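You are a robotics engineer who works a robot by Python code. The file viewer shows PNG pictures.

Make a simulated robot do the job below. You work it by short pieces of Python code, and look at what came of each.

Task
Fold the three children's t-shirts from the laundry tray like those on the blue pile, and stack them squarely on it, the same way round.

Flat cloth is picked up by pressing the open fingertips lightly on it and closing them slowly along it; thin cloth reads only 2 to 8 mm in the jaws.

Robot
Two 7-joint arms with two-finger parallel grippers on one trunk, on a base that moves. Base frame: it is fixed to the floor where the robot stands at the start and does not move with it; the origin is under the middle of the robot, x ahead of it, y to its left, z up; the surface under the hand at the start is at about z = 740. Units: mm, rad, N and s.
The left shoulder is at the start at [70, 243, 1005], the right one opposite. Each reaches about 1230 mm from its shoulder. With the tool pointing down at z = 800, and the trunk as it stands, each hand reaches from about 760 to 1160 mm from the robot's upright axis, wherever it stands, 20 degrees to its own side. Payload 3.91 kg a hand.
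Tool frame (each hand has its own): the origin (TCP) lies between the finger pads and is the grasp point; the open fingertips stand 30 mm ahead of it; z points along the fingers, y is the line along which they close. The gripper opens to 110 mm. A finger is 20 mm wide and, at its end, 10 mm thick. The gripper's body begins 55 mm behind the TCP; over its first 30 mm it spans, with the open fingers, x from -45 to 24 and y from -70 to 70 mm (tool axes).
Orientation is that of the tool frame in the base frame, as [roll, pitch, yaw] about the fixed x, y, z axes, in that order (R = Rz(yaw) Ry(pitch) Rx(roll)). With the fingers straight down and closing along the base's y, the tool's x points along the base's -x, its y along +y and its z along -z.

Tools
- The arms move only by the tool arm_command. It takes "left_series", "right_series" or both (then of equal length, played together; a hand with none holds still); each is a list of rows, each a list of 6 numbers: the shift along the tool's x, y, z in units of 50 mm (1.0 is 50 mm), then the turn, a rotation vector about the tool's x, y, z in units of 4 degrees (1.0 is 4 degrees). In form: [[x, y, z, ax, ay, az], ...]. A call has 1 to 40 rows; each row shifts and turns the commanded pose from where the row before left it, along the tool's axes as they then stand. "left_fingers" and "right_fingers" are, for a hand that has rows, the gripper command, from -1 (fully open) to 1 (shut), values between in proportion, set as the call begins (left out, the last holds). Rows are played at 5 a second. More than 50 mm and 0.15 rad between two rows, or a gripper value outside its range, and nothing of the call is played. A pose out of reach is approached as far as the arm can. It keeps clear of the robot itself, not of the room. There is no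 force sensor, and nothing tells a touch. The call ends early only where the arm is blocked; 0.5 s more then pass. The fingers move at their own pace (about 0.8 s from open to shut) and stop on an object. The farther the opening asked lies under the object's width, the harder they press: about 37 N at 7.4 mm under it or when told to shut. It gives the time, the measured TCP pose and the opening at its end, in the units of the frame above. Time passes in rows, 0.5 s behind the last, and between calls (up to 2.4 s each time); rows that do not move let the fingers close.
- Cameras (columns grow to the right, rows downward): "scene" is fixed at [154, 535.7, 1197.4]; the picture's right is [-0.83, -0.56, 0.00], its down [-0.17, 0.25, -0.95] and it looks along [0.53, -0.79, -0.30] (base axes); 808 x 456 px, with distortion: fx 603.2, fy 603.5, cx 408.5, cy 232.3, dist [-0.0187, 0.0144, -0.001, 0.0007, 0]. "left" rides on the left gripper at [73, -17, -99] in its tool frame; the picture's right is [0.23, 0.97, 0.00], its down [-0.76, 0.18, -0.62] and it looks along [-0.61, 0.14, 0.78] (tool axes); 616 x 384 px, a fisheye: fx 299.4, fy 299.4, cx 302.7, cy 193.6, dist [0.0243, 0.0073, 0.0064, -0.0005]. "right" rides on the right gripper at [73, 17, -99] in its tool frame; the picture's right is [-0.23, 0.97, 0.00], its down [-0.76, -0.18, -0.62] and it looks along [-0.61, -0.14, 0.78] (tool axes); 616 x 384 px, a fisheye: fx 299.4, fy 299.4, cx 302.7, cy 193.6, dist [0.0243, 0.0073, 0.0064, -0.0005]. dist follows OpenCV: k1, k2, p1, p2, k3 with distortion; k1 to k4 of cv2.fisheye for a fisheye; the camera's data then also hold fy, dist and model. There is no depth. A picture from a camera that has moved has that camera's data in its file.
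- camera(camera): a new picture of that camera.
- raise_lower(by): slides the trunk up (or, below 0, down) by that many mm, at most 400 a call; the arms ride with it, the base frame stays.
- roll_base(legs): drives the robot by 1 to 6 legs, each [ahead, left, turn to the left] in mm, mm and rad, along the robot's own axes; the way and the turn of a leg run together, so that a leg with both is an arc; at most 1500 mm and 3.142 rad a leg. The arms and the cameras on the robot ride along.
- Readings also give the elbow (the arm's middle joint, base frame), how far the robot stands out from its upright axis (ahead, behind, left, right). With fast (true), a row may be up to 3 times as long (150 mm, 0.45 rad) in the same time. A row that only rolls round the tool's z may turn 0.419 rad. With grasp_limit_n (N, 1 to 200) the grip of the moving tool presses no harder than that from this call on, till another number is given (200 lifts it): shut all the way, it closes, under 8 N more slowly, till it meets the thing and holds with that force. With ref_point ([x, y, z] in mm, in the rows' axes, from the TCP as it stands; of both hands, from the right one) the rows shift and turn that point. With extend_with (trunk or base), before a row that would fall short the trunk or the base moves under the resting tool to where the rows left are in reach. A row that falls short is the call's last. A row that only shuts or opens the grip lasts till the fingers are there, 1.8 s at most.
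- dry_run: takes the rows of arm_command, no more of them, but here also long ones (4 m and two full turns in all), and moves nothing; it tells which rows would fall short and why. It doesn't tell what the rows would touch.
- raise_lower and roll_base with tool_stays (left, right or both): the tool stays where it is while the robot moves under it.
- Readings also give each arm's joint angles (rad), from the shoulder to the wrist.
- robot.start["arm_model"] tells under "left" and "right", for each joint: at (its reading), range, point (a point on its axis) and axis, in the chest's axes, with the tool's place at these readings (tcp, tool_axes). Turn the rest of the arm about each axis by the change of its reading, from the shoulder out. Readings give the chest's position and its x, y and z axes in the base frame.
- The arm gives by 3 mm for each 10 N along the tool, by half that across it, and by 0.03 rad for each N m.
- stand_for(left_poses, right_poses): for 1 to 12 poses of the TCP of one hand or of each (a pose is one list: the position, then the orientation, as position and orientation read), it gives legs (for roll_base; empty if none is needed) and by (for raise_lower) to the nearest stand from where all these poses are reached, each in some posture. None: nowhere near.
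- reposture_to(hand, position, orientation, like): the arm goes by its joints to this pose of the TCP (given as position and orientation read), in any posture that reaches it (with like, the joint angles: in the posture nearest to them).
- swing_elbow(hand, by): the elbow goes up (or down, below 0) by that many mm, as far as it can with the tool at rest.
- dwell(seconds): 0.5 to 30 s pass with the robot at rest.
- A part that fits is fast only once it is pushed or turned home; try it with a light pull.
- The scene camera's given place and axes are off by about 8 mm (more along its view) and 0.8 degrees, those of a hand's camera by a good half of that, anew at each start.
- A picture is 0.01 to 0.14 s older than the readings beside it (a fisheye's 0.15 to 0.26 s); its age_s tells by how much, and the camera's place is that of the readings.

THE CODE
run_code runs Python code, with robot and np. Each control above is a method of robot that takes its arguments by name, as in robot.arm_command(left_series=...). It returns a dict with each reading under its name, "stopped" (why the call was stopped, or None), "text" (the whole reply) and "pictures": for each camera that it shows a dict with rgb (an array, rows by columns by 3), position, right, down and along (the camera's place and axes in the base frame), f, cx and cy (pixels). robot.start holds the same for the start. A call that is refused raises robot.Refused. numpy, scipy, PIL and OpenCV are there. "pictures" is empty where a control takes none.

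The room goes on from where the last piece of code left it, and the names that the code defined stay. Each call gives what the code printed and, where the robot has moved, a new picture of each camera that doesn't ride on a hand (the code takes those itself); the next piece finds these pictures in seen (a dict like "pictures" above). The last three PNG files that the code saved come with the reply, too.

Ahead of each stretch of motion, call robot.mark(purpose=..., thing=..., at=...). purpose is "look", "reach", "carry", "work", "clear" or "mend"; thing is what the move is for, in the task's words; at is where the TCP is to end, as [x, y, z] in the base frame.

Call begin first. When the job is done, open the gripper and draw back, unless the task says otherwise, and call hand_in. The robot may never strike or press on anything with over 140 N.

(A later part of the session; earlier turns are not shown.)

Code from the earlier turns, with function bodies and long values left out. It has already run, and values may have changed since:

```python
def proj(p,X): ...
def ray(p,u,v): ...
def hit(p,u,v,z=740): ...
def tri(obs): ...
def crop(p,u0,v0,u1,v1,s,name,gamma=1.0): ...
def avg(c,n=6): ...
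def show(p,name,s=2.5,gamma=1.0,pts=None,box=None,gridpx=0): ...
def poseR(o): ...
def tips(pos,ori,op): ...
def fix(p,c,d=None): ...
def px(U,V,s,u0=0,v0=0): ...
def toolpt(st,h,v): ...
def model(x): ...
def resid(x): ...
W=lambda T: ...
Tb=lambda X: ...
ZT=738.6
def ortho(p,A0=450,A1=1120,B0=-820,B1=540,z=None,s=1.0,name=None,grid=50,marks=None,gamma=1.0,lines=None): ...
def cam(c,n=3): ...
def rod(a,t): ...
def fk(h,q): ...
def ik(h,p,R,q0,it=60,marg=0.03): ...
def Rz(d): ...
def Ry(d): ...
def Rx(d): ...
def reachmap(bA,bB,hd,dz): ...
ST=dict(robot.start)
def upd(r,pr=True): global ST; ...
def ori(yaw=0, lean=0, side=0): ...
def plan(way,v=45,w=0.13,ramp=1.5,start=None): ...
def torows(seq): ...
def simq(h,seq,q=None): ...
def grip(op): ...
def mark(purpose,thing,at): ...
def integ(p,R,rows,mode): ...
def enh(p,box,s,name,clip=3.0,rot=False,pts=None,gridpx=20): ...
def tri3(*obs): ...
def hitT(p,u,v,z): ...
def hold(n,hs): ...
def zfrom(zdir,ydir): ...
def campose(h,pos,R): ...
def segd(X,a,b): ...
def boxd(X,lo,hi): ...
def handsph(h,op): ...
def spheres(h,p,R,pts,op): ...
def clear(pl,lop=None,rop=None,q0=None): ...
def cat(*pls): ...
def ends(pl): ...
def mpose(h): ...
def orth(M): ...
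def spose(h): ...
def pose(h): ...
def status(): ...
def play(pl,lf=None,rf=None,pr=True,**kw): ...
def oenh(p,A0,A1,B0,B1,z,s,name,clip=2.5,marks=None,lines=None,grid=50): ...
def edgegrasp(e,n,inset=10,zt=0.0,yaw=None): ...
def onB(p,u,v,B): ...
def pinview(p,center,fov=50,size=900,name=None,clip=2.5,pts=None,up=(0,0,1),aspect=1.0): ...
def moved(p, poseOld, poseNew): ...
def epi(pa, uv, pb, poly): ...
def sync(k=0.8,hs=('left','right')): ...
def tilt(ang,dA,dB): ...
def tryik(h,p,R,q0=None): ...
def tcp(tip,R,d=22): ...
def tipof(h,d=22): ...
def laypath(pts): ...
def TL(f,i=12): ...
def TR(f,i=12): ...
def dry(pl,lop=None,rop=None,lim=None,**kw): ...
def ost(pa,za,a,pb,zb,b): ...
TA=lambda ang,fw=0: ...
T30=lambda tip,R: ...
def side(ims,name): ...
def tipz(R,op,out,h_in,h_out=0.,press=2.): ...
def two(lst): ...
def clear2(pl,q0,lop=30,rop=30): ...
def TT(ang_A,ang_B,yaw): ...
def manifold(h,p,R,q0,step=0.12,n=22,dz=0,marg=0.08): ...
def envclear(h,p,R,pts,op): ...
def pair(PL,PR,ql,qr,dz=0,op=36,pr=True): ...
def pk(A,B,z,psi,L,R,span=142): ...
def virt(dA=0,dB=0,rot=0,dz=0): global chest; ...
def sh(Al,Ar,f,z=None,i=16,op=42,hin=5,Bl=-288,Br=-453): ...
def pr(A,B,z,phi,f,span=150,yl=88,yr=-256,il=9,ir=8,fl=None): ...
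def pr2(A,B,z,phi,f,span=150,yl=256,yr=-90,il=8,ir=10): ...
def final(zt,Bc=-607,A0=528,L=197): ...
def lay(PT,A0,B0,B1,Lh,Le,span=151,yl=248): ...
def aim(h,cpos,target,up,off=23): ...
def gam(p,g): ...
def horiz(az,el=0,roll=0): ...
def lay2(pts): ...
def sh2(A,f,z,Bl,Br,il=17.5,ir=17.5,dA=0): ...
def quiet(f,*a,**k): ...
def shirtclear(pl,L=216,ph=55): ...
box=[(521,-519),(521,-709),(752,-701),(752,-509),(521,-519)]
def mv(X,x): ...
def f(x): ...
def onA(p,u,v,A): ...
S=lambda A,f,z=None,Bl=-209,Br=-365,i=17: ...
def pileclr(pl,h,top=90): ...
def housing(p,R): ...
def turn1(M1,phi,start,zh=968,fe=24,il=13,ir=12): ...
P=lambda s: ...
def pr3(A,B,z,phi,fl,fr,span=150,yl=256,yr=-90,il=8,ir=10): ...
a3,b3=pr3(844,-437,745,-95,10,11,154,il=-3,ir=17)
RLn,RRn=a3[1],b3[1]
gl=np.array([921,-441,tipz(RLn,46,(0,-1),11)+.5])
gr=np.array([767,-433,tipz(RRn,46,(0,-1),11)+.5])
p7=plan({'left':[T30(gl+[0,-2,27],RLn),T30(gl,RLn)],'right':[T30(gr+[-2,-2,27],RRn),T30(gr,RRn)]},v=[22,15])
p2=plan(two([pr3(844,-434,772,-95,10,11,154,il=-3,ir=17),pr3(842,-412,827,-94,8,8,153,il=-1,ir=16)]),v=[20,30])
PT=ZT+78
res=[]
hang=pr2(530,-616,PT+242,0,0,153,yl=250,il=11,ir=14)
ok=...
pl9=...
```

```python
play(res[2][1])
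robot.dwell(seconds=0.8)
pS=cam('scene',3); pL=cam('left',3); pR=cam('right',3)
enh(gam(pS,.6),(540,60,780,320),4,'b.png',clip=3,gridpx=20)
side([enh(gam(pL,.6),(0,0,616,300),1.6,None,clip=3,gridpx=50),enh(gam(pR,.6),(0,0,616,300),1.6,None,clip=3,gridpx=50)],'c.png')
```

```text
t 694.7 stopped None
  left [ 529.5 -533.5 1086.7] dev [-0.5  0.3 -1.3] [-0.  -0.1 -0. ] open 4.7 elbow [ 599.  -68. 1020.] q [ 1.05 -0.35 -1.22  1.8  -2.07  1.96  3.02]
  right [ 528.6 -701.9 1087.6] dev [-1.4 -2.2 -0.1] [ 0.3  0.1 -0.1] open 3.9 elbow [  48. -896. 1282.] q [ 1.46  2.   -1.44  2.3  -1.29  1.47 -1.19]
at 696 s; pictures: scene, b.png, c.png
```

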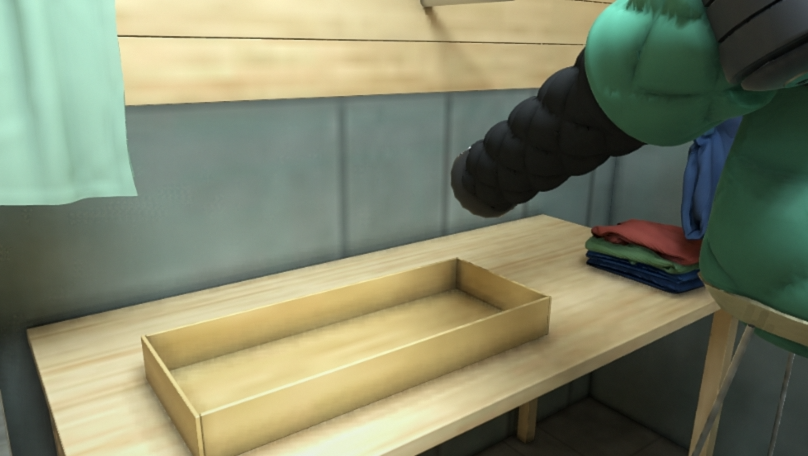

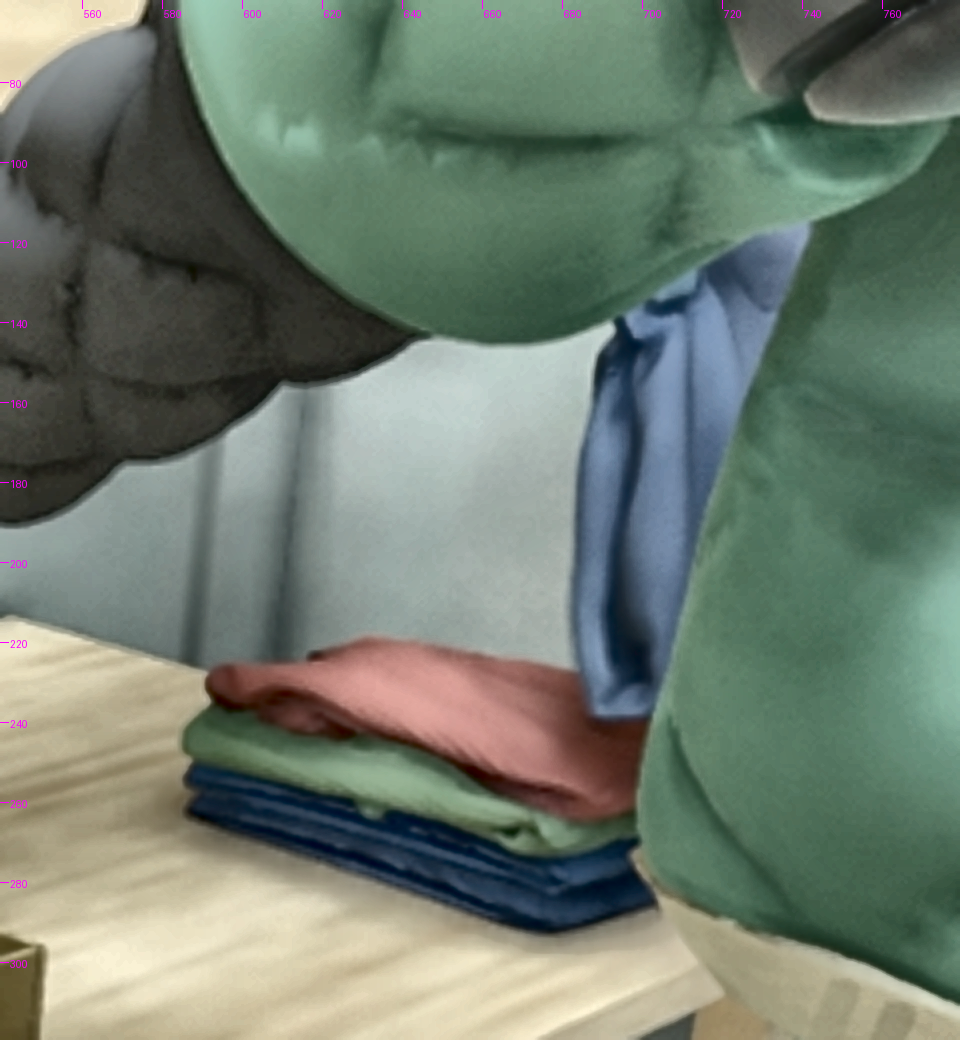

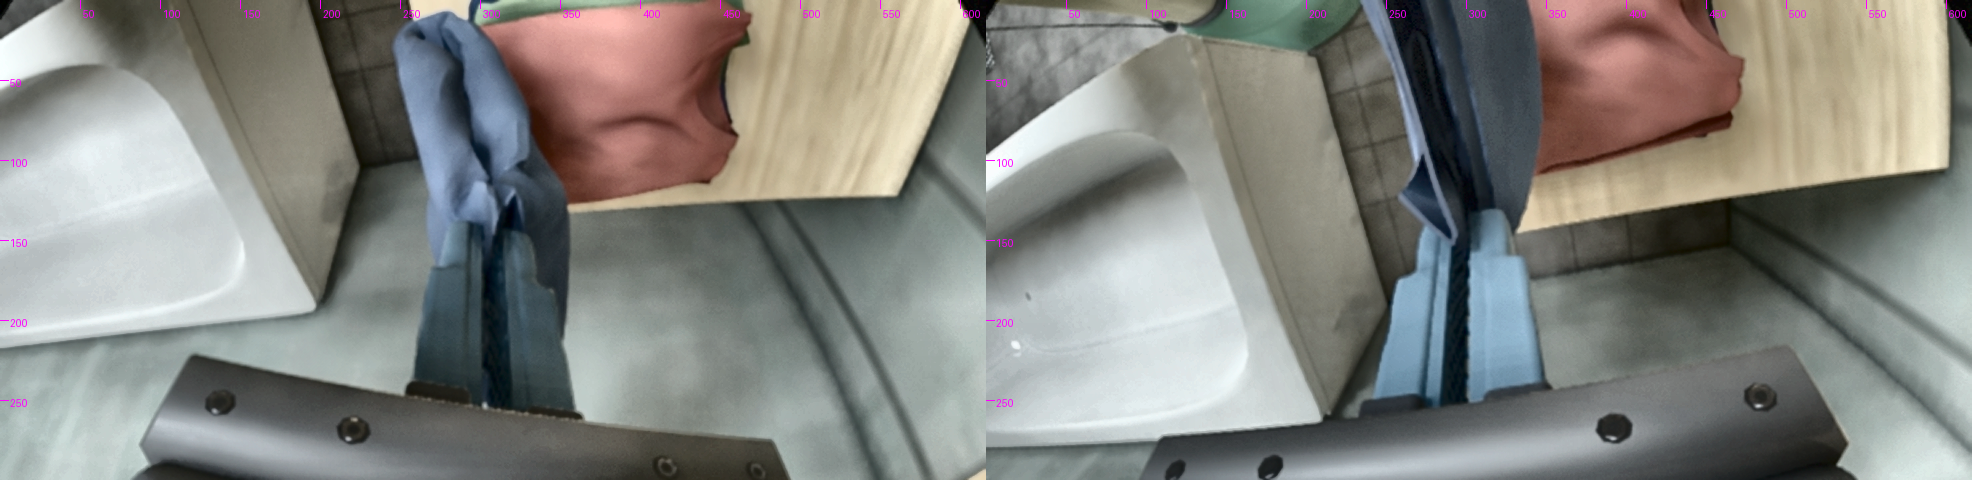

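```python
pS=cam('scene',6); pL=cam('left',6); pR=cam('right',6)
enh(gam(pL,.6),(230,0,480,140),7,'c.png',clip=3,gridpx=20)
enh(gam(pS,.6),(575,200,720,300),11,'b.png',clip=3,gridpx=10)
print('blue bottom left',tri3((pL,280,8),(pS,688,238)),tri3((pL,250,18),(pS,701,237)))
a_=oenh(gam(pL,.6),480,820,-780,-460,82,3,None,clip=3,grid=20,lines=[box]); b_=oenh(gam(pR,.6),480,820,-780,-460,82,3,None,clip=3,grid=20,lines=[box])
side([a_,b_],'a.png')
```

```text
blue bottom left (array([ 513.4, -510.1,  867.9]), array([1.4, 1.4])) (array([ 486.8, -511. ,  877.3]), array([4.6, 4.6]))
at 696 s; pictures: c.png, b.png, a.png
```

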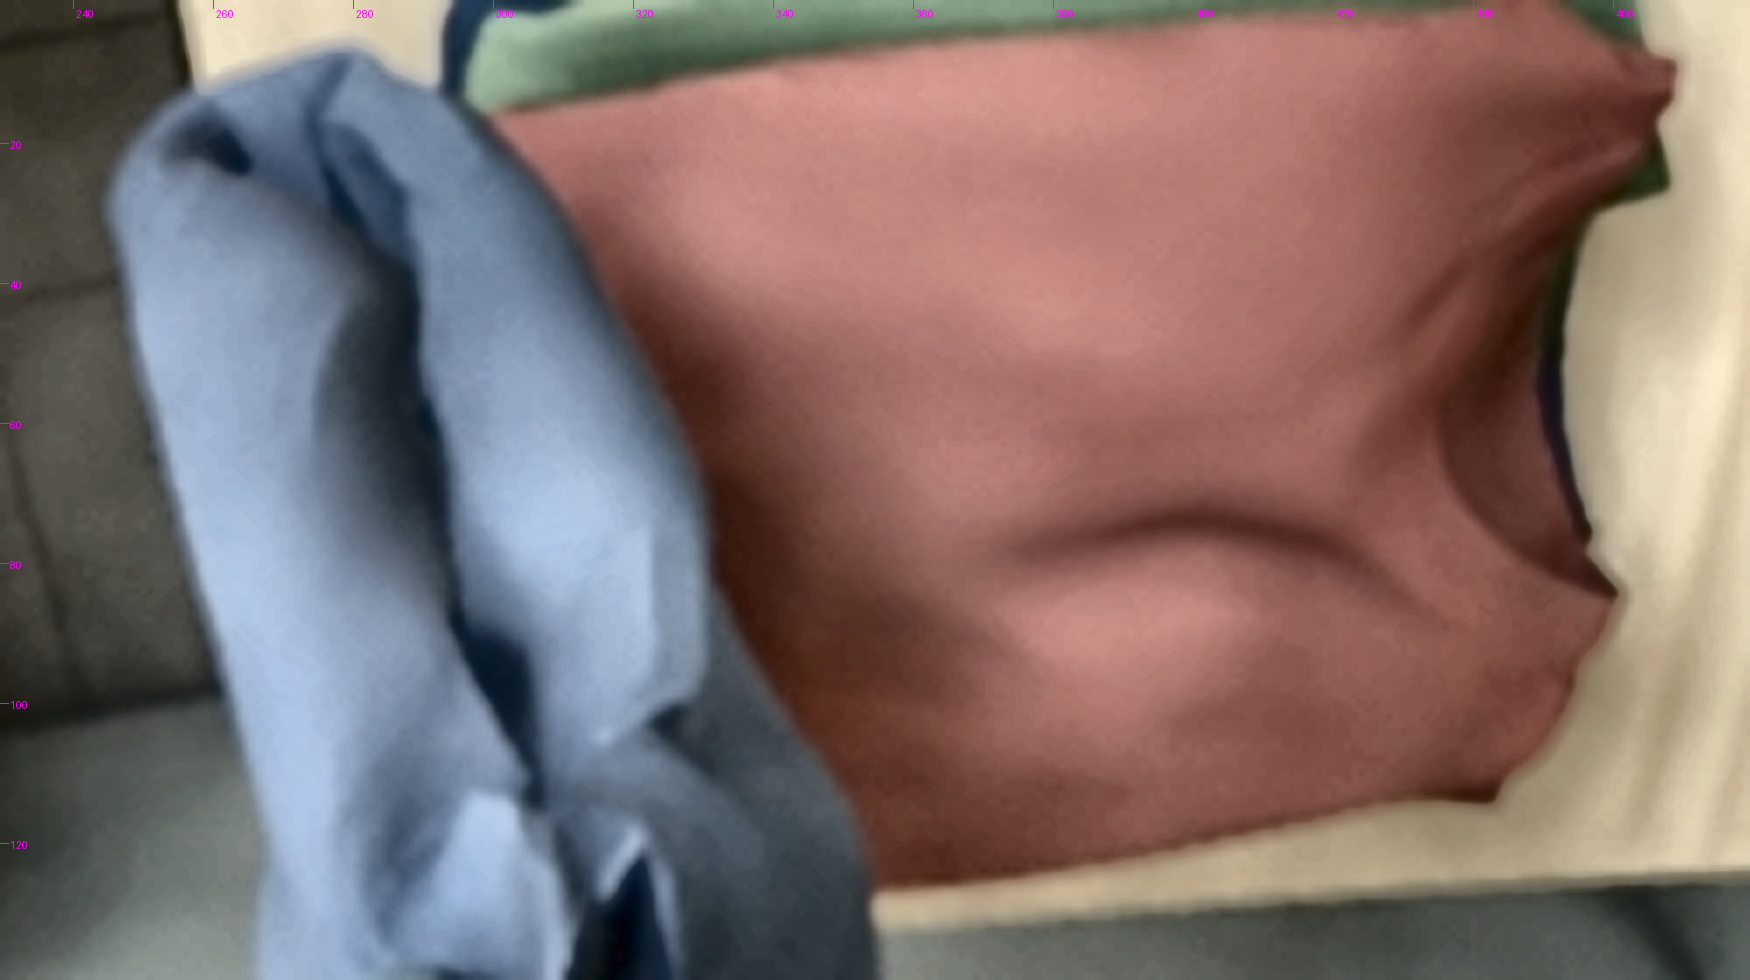

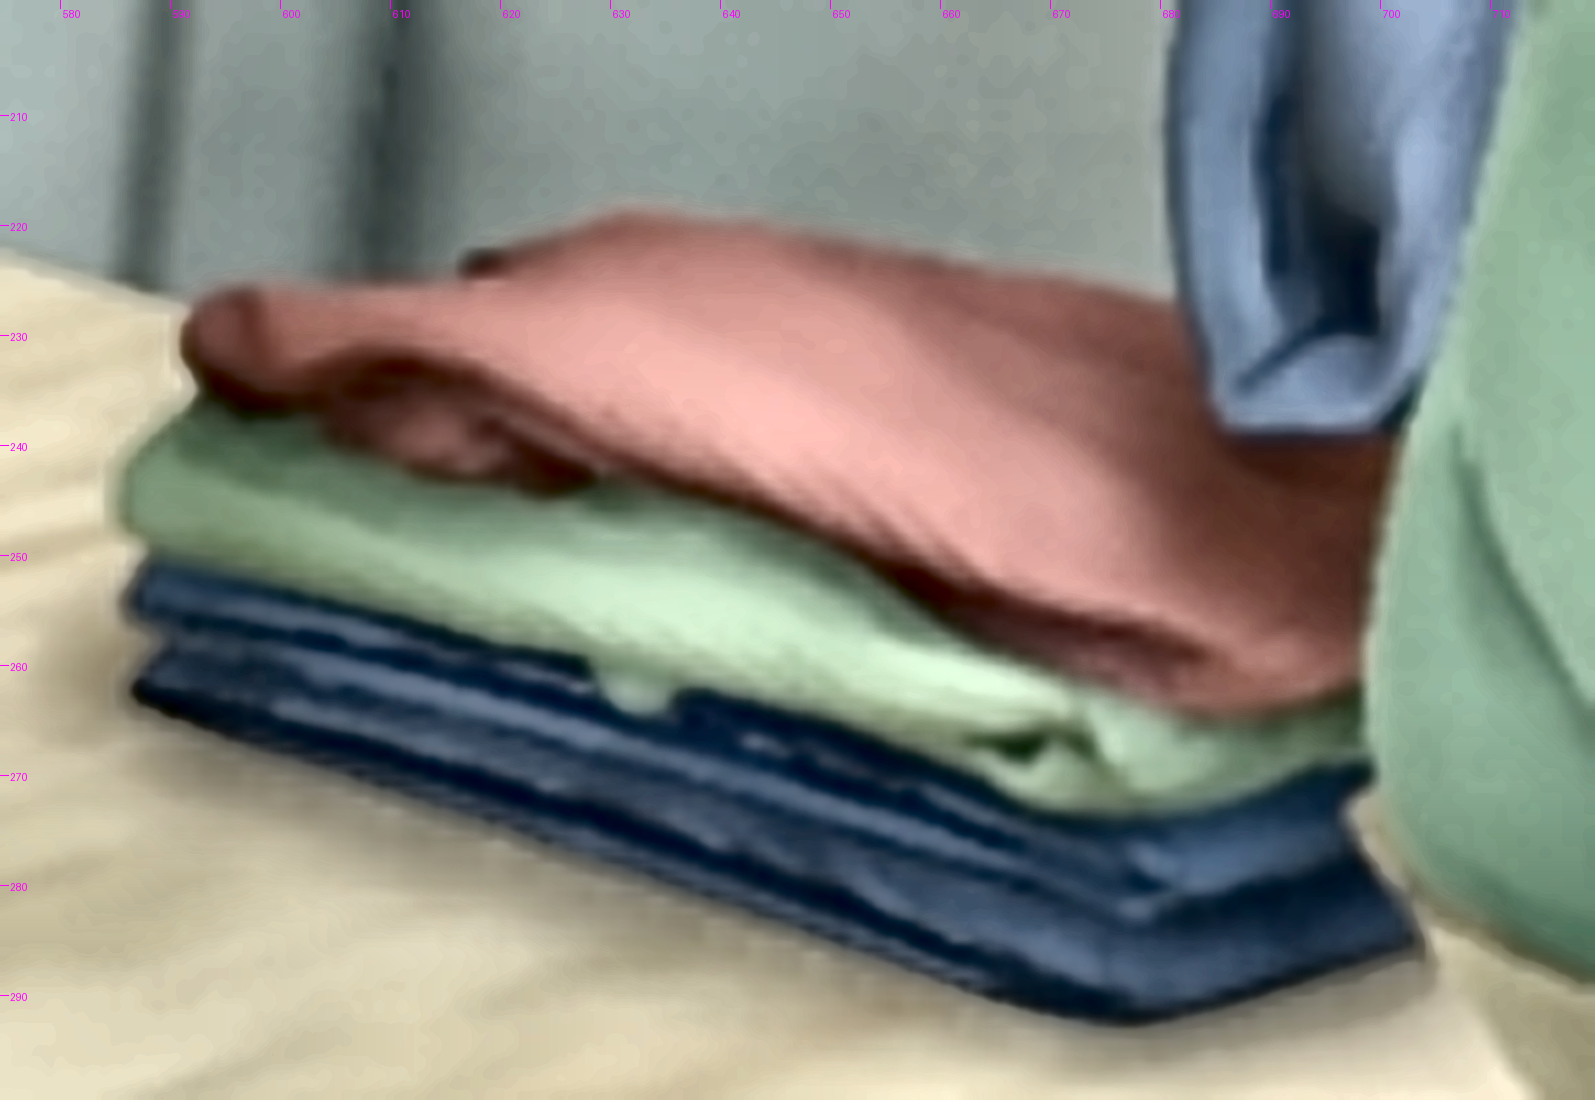

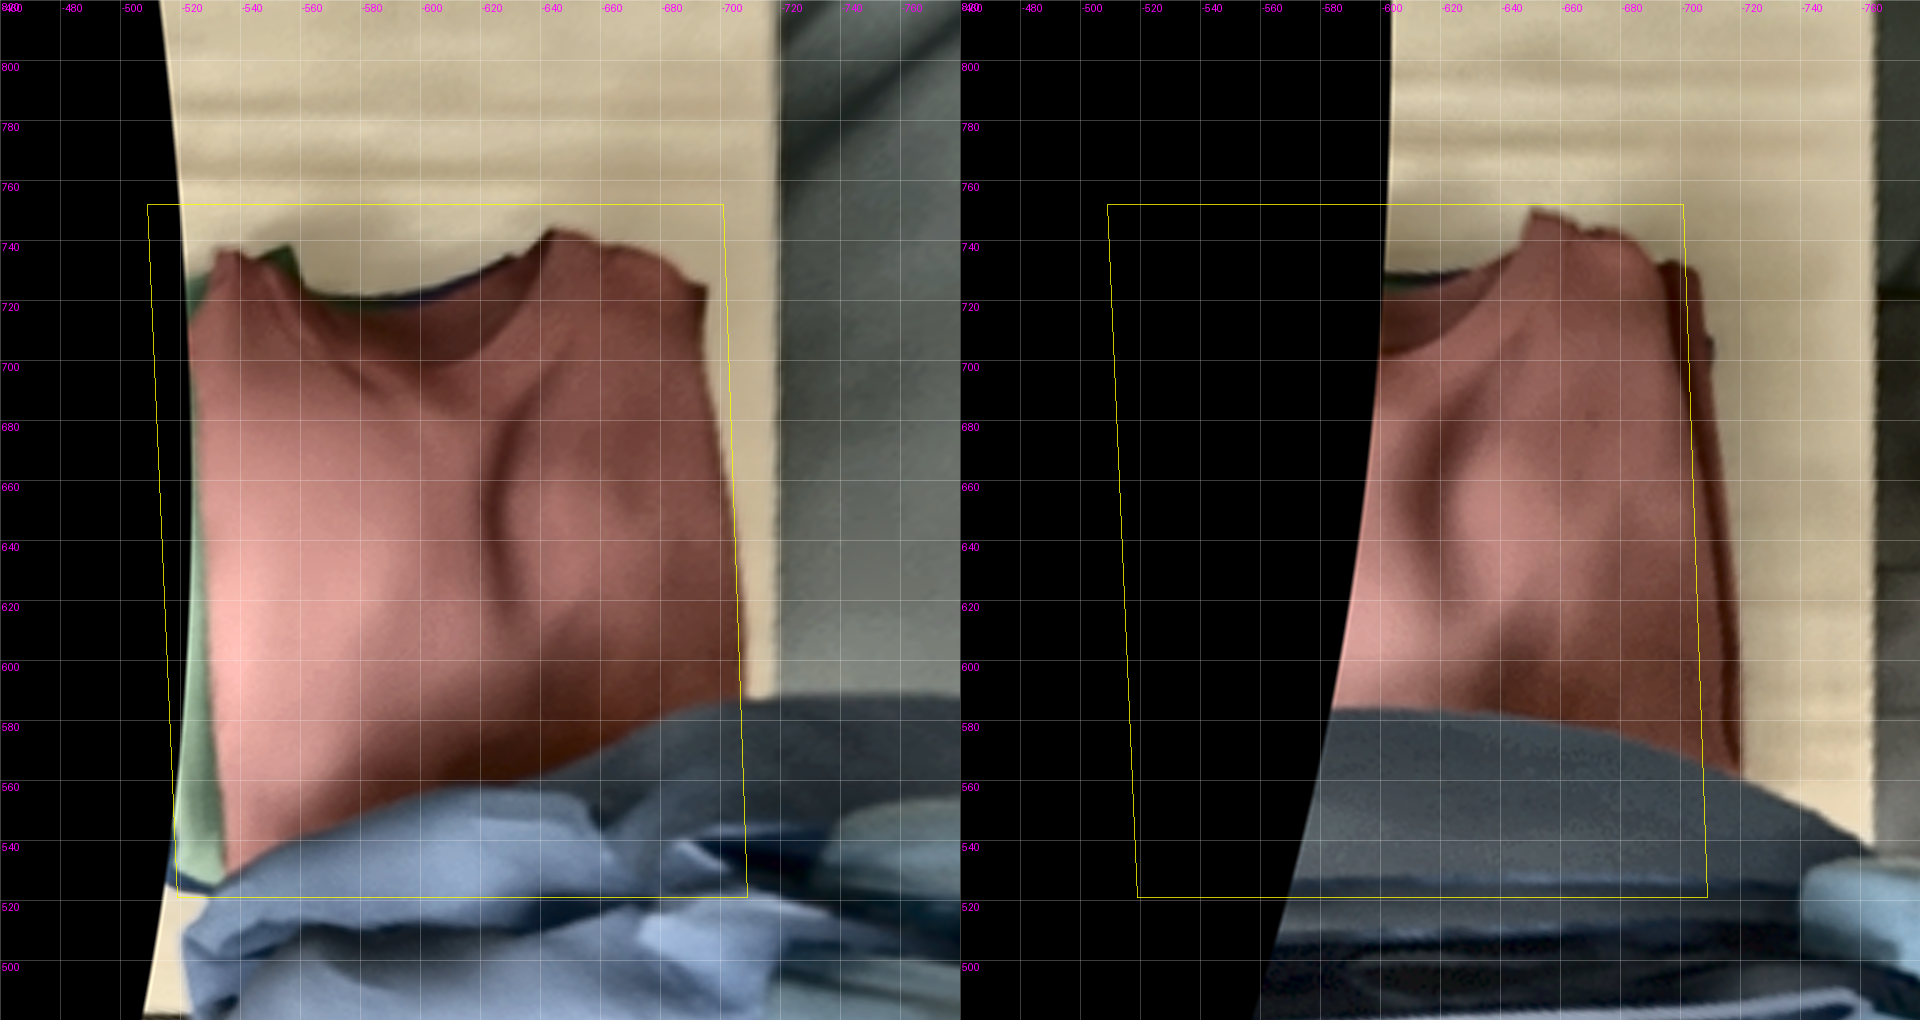

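```python
sync()
W_=[pr2(552,-622,996,0,2,153,yl=248,il=12,ir=14),pr2(600,-620,953,0,10,153,yl=248,il=12,ir=14),pr2(665,-615,900,0,20,154,yl=250,il=12,ir=14),pr2(716,-612,865,0,29,155,yl=252,il=12,ir=14),pr2(733,-611,849,0,34,155,yl=252,il=12,ir=14)]
p9=plan(two(W_),v=[18,28,28,24,16]); ok=dry(p9,6,6)
if ok:
    play(p9)
    pS=cam('scene',6); pL=cam('left',6); pR=cam('right',6)
    enh(gam(pS,.6),(570,170,720,300),9,'b.png',clip=3,gridpx=10)
    side([enh(gam(pL,.6),(0,0,616,300),1.6,None,clip=3,gridpx=50),enh(gam(pR,.6),(0,0,616,300),1.6,None,clip=3,gridpx=50)],'c.png')
    a_=oenh(gam(pL,.6),480,820,-780,-460,98,3,None,clip=3,grid=20,lines=[box]); b_=oenh(gam(pR,.6),480,820,-780,-460,98,3,None,clip=3,grid=20,lines=[box])
    side([a_,b_],'a.png')
```

```text
16 rows; ikerr {'left': 0.001, 'right': 0.001} {'l:pile': (3, 16), 'r:rwall': (106, 8), 'r:pile': (3, 16), 'arms': (48, 8)}
  q {'left': [0.96, -0.35, -1.11, 0.98, -1.79, 1.81, 2.41], 'right': [1.29, 1.3, -1.65, 1.57, -1.22, 1.7, -1.24]}
   every row is in reach
t 700.0 stopped None
  left [ 749.  -528.3  870.6] dev [-0.6 -0.7 -2.7] [ 0.  -0.2 -0.2] open 4.4 elbow [ 608.  -46. 1019.] q [ 1.06 -0.3  -1.3   1.02 -1.59  1.68  2.45]
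  right [ 751.  -695.4  873. ] dev [ 1.4 -0.  -0. ] [-0.1  0.2  0.1] open 3.9 elbow [ 399. -873. 1208.] q [ 1.31  1.32 -1.67  1.6  -1.22  1.7  -1.24]
at 700 s; pictures: scene, b.png, c.png, a.png
```

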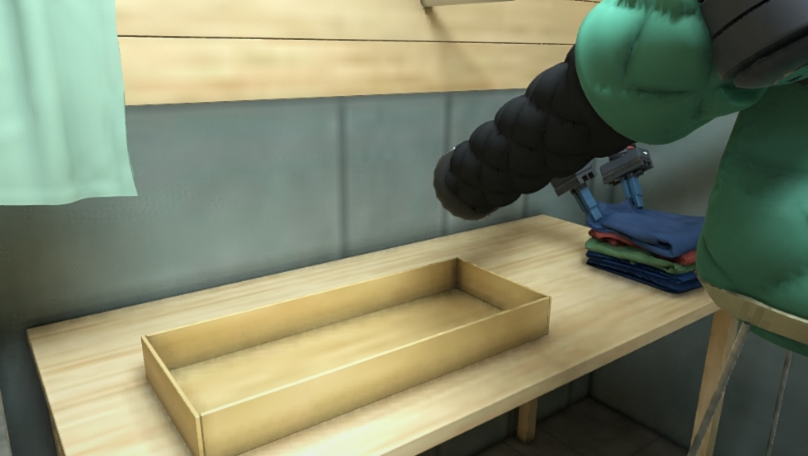

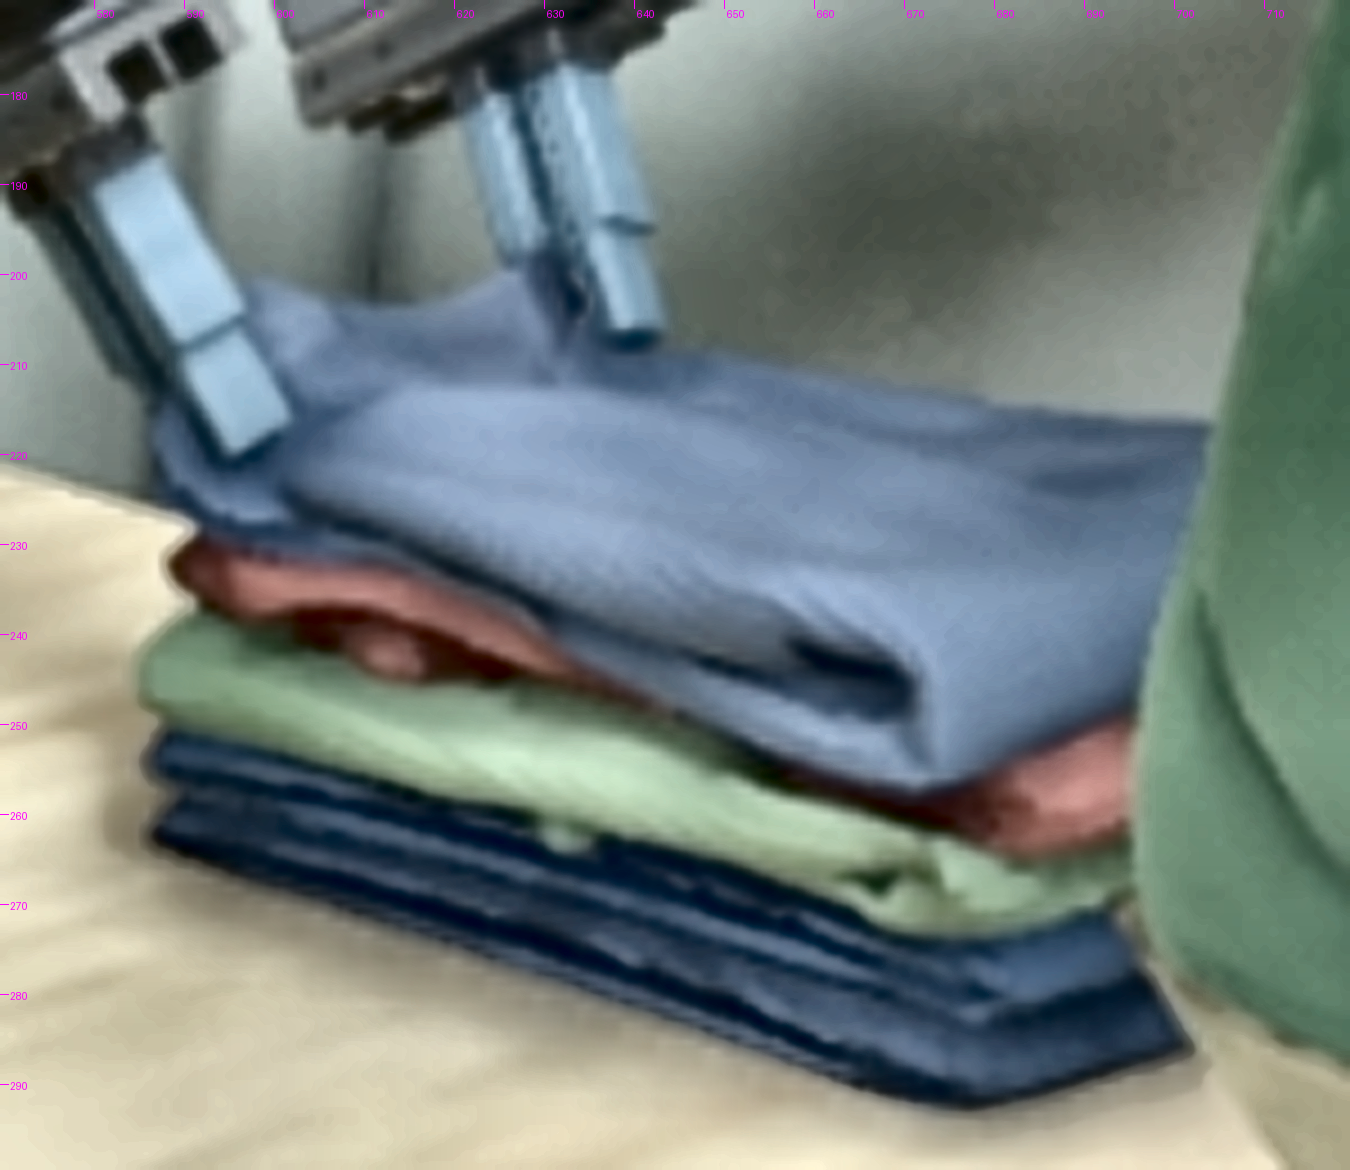

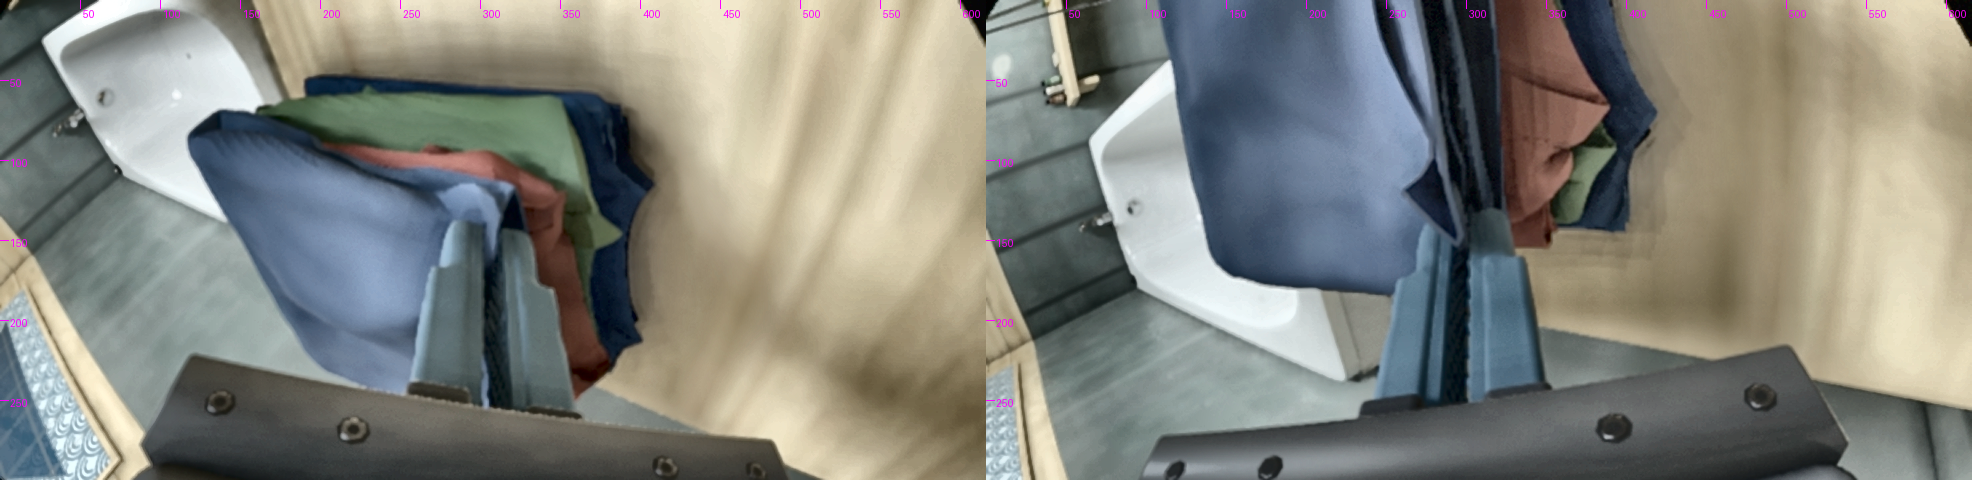

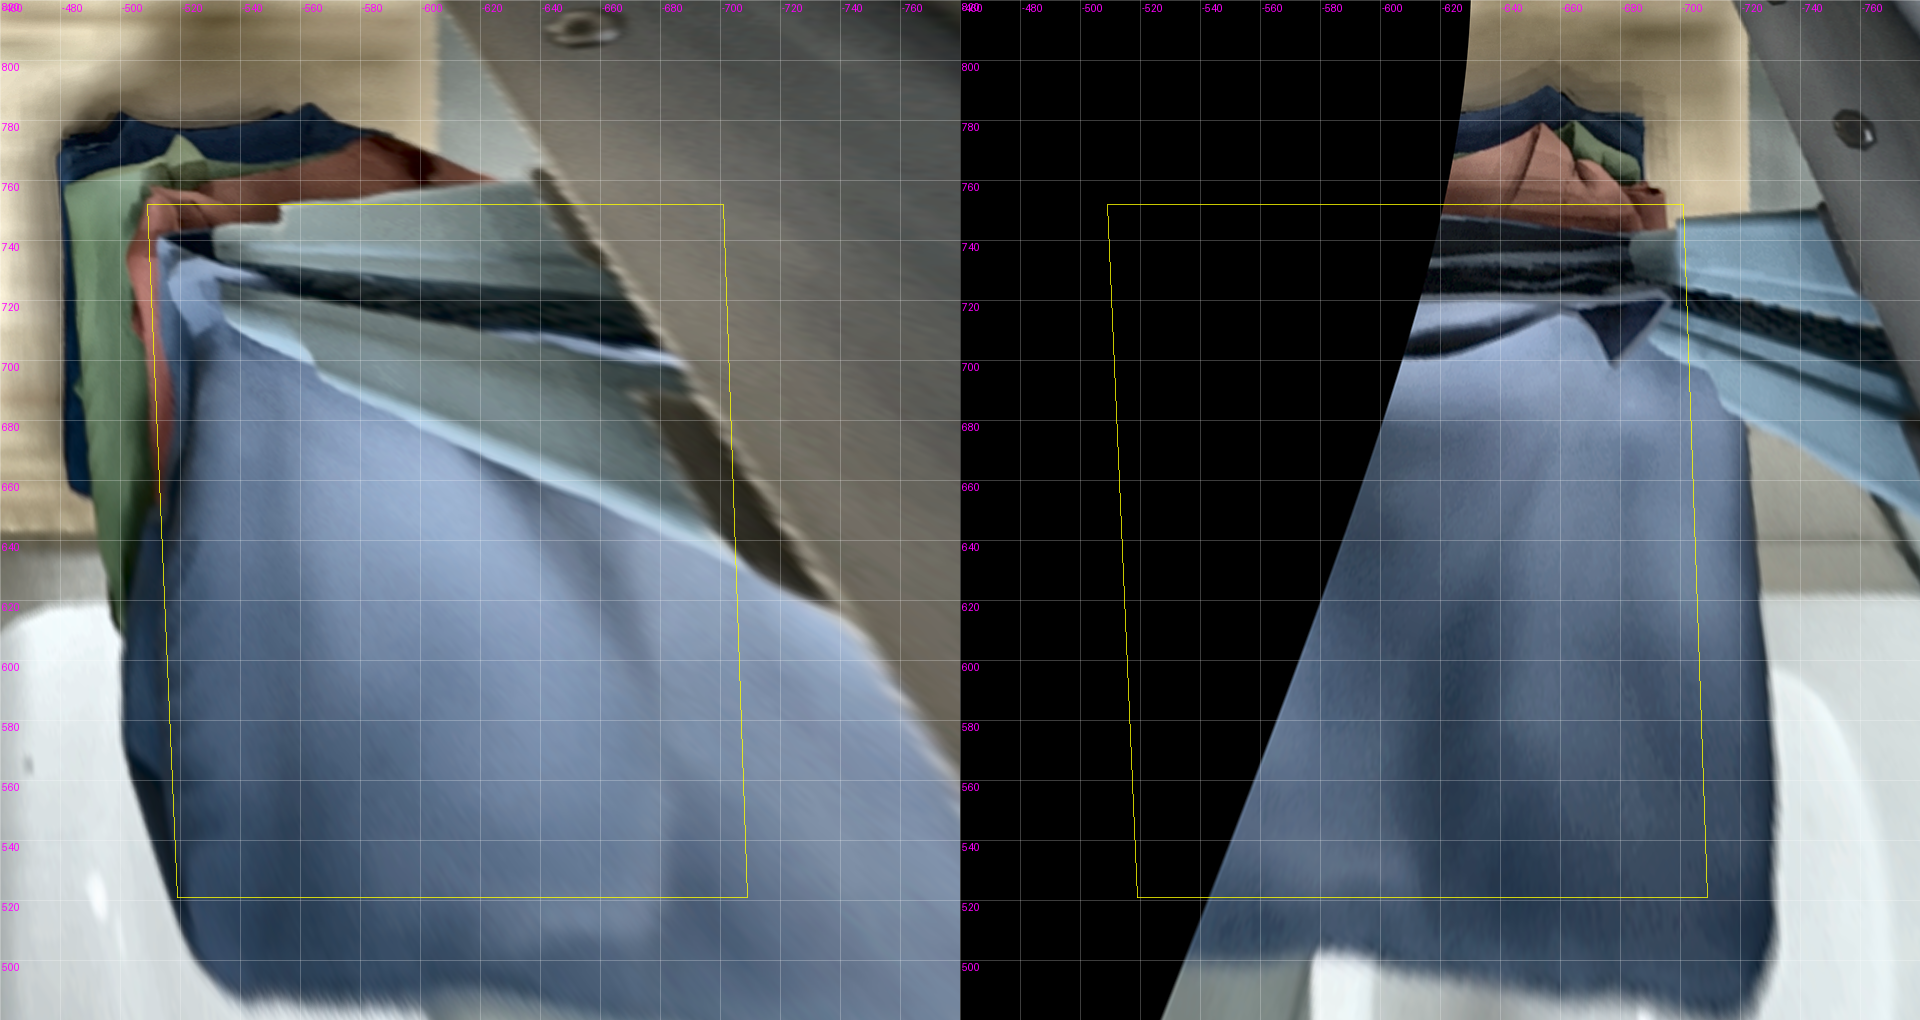

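```python
print('blue NL top',tri3((pL,119,87),(pS,672,242)),'bottom',tri3((pL,138,70),(pS,671,257)))
print('pile NL bottom',tri3((pL,191,48),(pS,677,291)),'green NL',tri3((pL,160,67),(pS,673,272)))
print('pile FL',tri3((pL,383,63),(pS,586.5,262)),'green FL',tri3((pL,350,61),(pS,584.5,246)))
for z in(100,110,120): print(z,'NR',hitT(pR,145,168,ZT+z).round(0),'R edge',hitT(pR,200,180,ZT+z).round(0),hitT(pR,250,184,ZT+z).round(0),'near mid',hitT(pR,114,30,ZT+z).round(0))
print('scene right top edge',[onB(pS,u,v,-715).round(0).tolist() for u,v in((702,216.5),(680,214),(650,209))])
print('red FR',hitT(pR,353,153,ZT+70).round(0),'pile FR',hitT(pR,400,142,ZT+5).round(0),'red tip',hitT(pR,390,66,ZT+75).round(0),'pile tip',hitT(pR,419,72,ZT+15).round(0))
```

```text
blue NL top (array([ 546.5, -513.4,  850.2]), array([0.4, 0.4])) bottom (array([ 542. , -511.4,  823.1]), array([1.5, 1.5]))
pile NL bottom (array([ 528.4, -527.6,  752.4]), array([0.5, 0.5])) green NL (array([ 537. , -521.8,  795. ]), array([5.4, 5.4]))
pile FL (array([ 739.7, -523.9,  750.7]), array([0.7, 0.7])) green FL (array([ 735.8, -504.6,  792.7]), array([0.6, 0.6]))
100 NR [ 491. -727.  839.] R edge [ 613. -727.  839.] [ 678. -721.  839.] near mid [ 509. -572.  839.]
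110 NR [ 520. -720.  849.] R edge [ 631. -720.  849.] [ 690. -715.  849.] near mid [ 536. -578.  849.]
120 NR [ 548. -714.  859.] R edge [ 649. -713.  859.] [ 703. -709.  859.] near mid [ 563. -585.  859.]
scene right top edge [[595.0, -715.0, 859.0], [645.0, -715.0, 853.0], [718.0, -715.0, 848.0]]
red FR [ 741. -705.  809.] pile FR [ 747. -717.  744.] red tip [ 770. -655.  814.] pile tip [ 767. -663.  754.]
at 700 s; pictures: none, as the robot has not moved
```

```python
sync()
p0=plan(two([pr2(734,-613,846,0,34,155,yl=252,il=12,ir=14)]),v=10)
a,b=pr2(754,-613,868,0,32,155,yl=252,il=12,ir=14)
w={'left':[a,T30([760,-490,915],TT(-12,-10,235)),T30([720,-390,935],TT(0,-4,200))],'right':[b,T30([750,-685,930],TT(-14,8,-100)),T30([610,-655,955],TT(-4,2,-170))]}
p5=cat({h:[p0[h][-1]]*3 for h in p0},plan(w,v=[18,38,38],start=ends(p0))); assert dry(cat(p0,p5),28,28)
play(p0,pr=False)
mark('clear','blue t-shirt on the pile',T30([610,-655,955],TT(-4,2,-170))[0])
play(p5,lf=28,rf=28)
PILEH=125
pS=cam('scene',6); pL=cam('left',6); pR=cam('right',6)
enh(gam(pS,.6),(570,180,720,300),9,'b.png',clip=3,gridpx=10)
side([enh(gam(pL,.6),(0,0,616,300),1.6,None,clip=3,gridpx=50),enh(gam(pR,.6),(0,0,616,300),1.6,None,clip=3,gridpx=50)],'c.png')
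a_=oenh(gam(pL,.6),480,820,-780,-460,110,3,None,clip=3,grid=20,lines=[box]); b_=oenh(gam(pR,.6),480,820,-780,-460,110,3,None,clip=3,grid=20,lines=[box])
side([a_,b_],'a.png')
```

```text
20 rows; ikerr {'left': 0.001, 'right': 0.001} {'l:rail': (90, 15), 'l:pile': (-4, 1), 'r:rwall': (113, 20), 'r:pile': (-5, 1), 'arms': (49, 1)}
  q {'left': [1.27, 0.01, -1.46, 1.67, -1.86, 1.63, 1.88], 'right': [1.42, 1.71, -1.61, 2.24, -1.61, 1.45, 0.45]}
   every row is in reach
t 705.7 stopped None
  left [ 720.  -388.2  965.1] dev [ 0.  -0.3  0.2] [0.2 0.2 0.1] open 27.8 elbow [ 663.  126. 1109.] q [ 1.29  0.01 -1.47  1.69 -1.84  1.63  1.9 ]
  right [ 612.  -654.   986.6] dev [-0.1  2.1  1.7] [-0.1 -0.3  0.1] open 28.0 elbow [ 197. -917. 1263.] q [ 1.35  1.72 -1.52  2.26 -1.6   1.45  0.45]
at 706 s; pictures: scene, b.png, c.png, a.png
```

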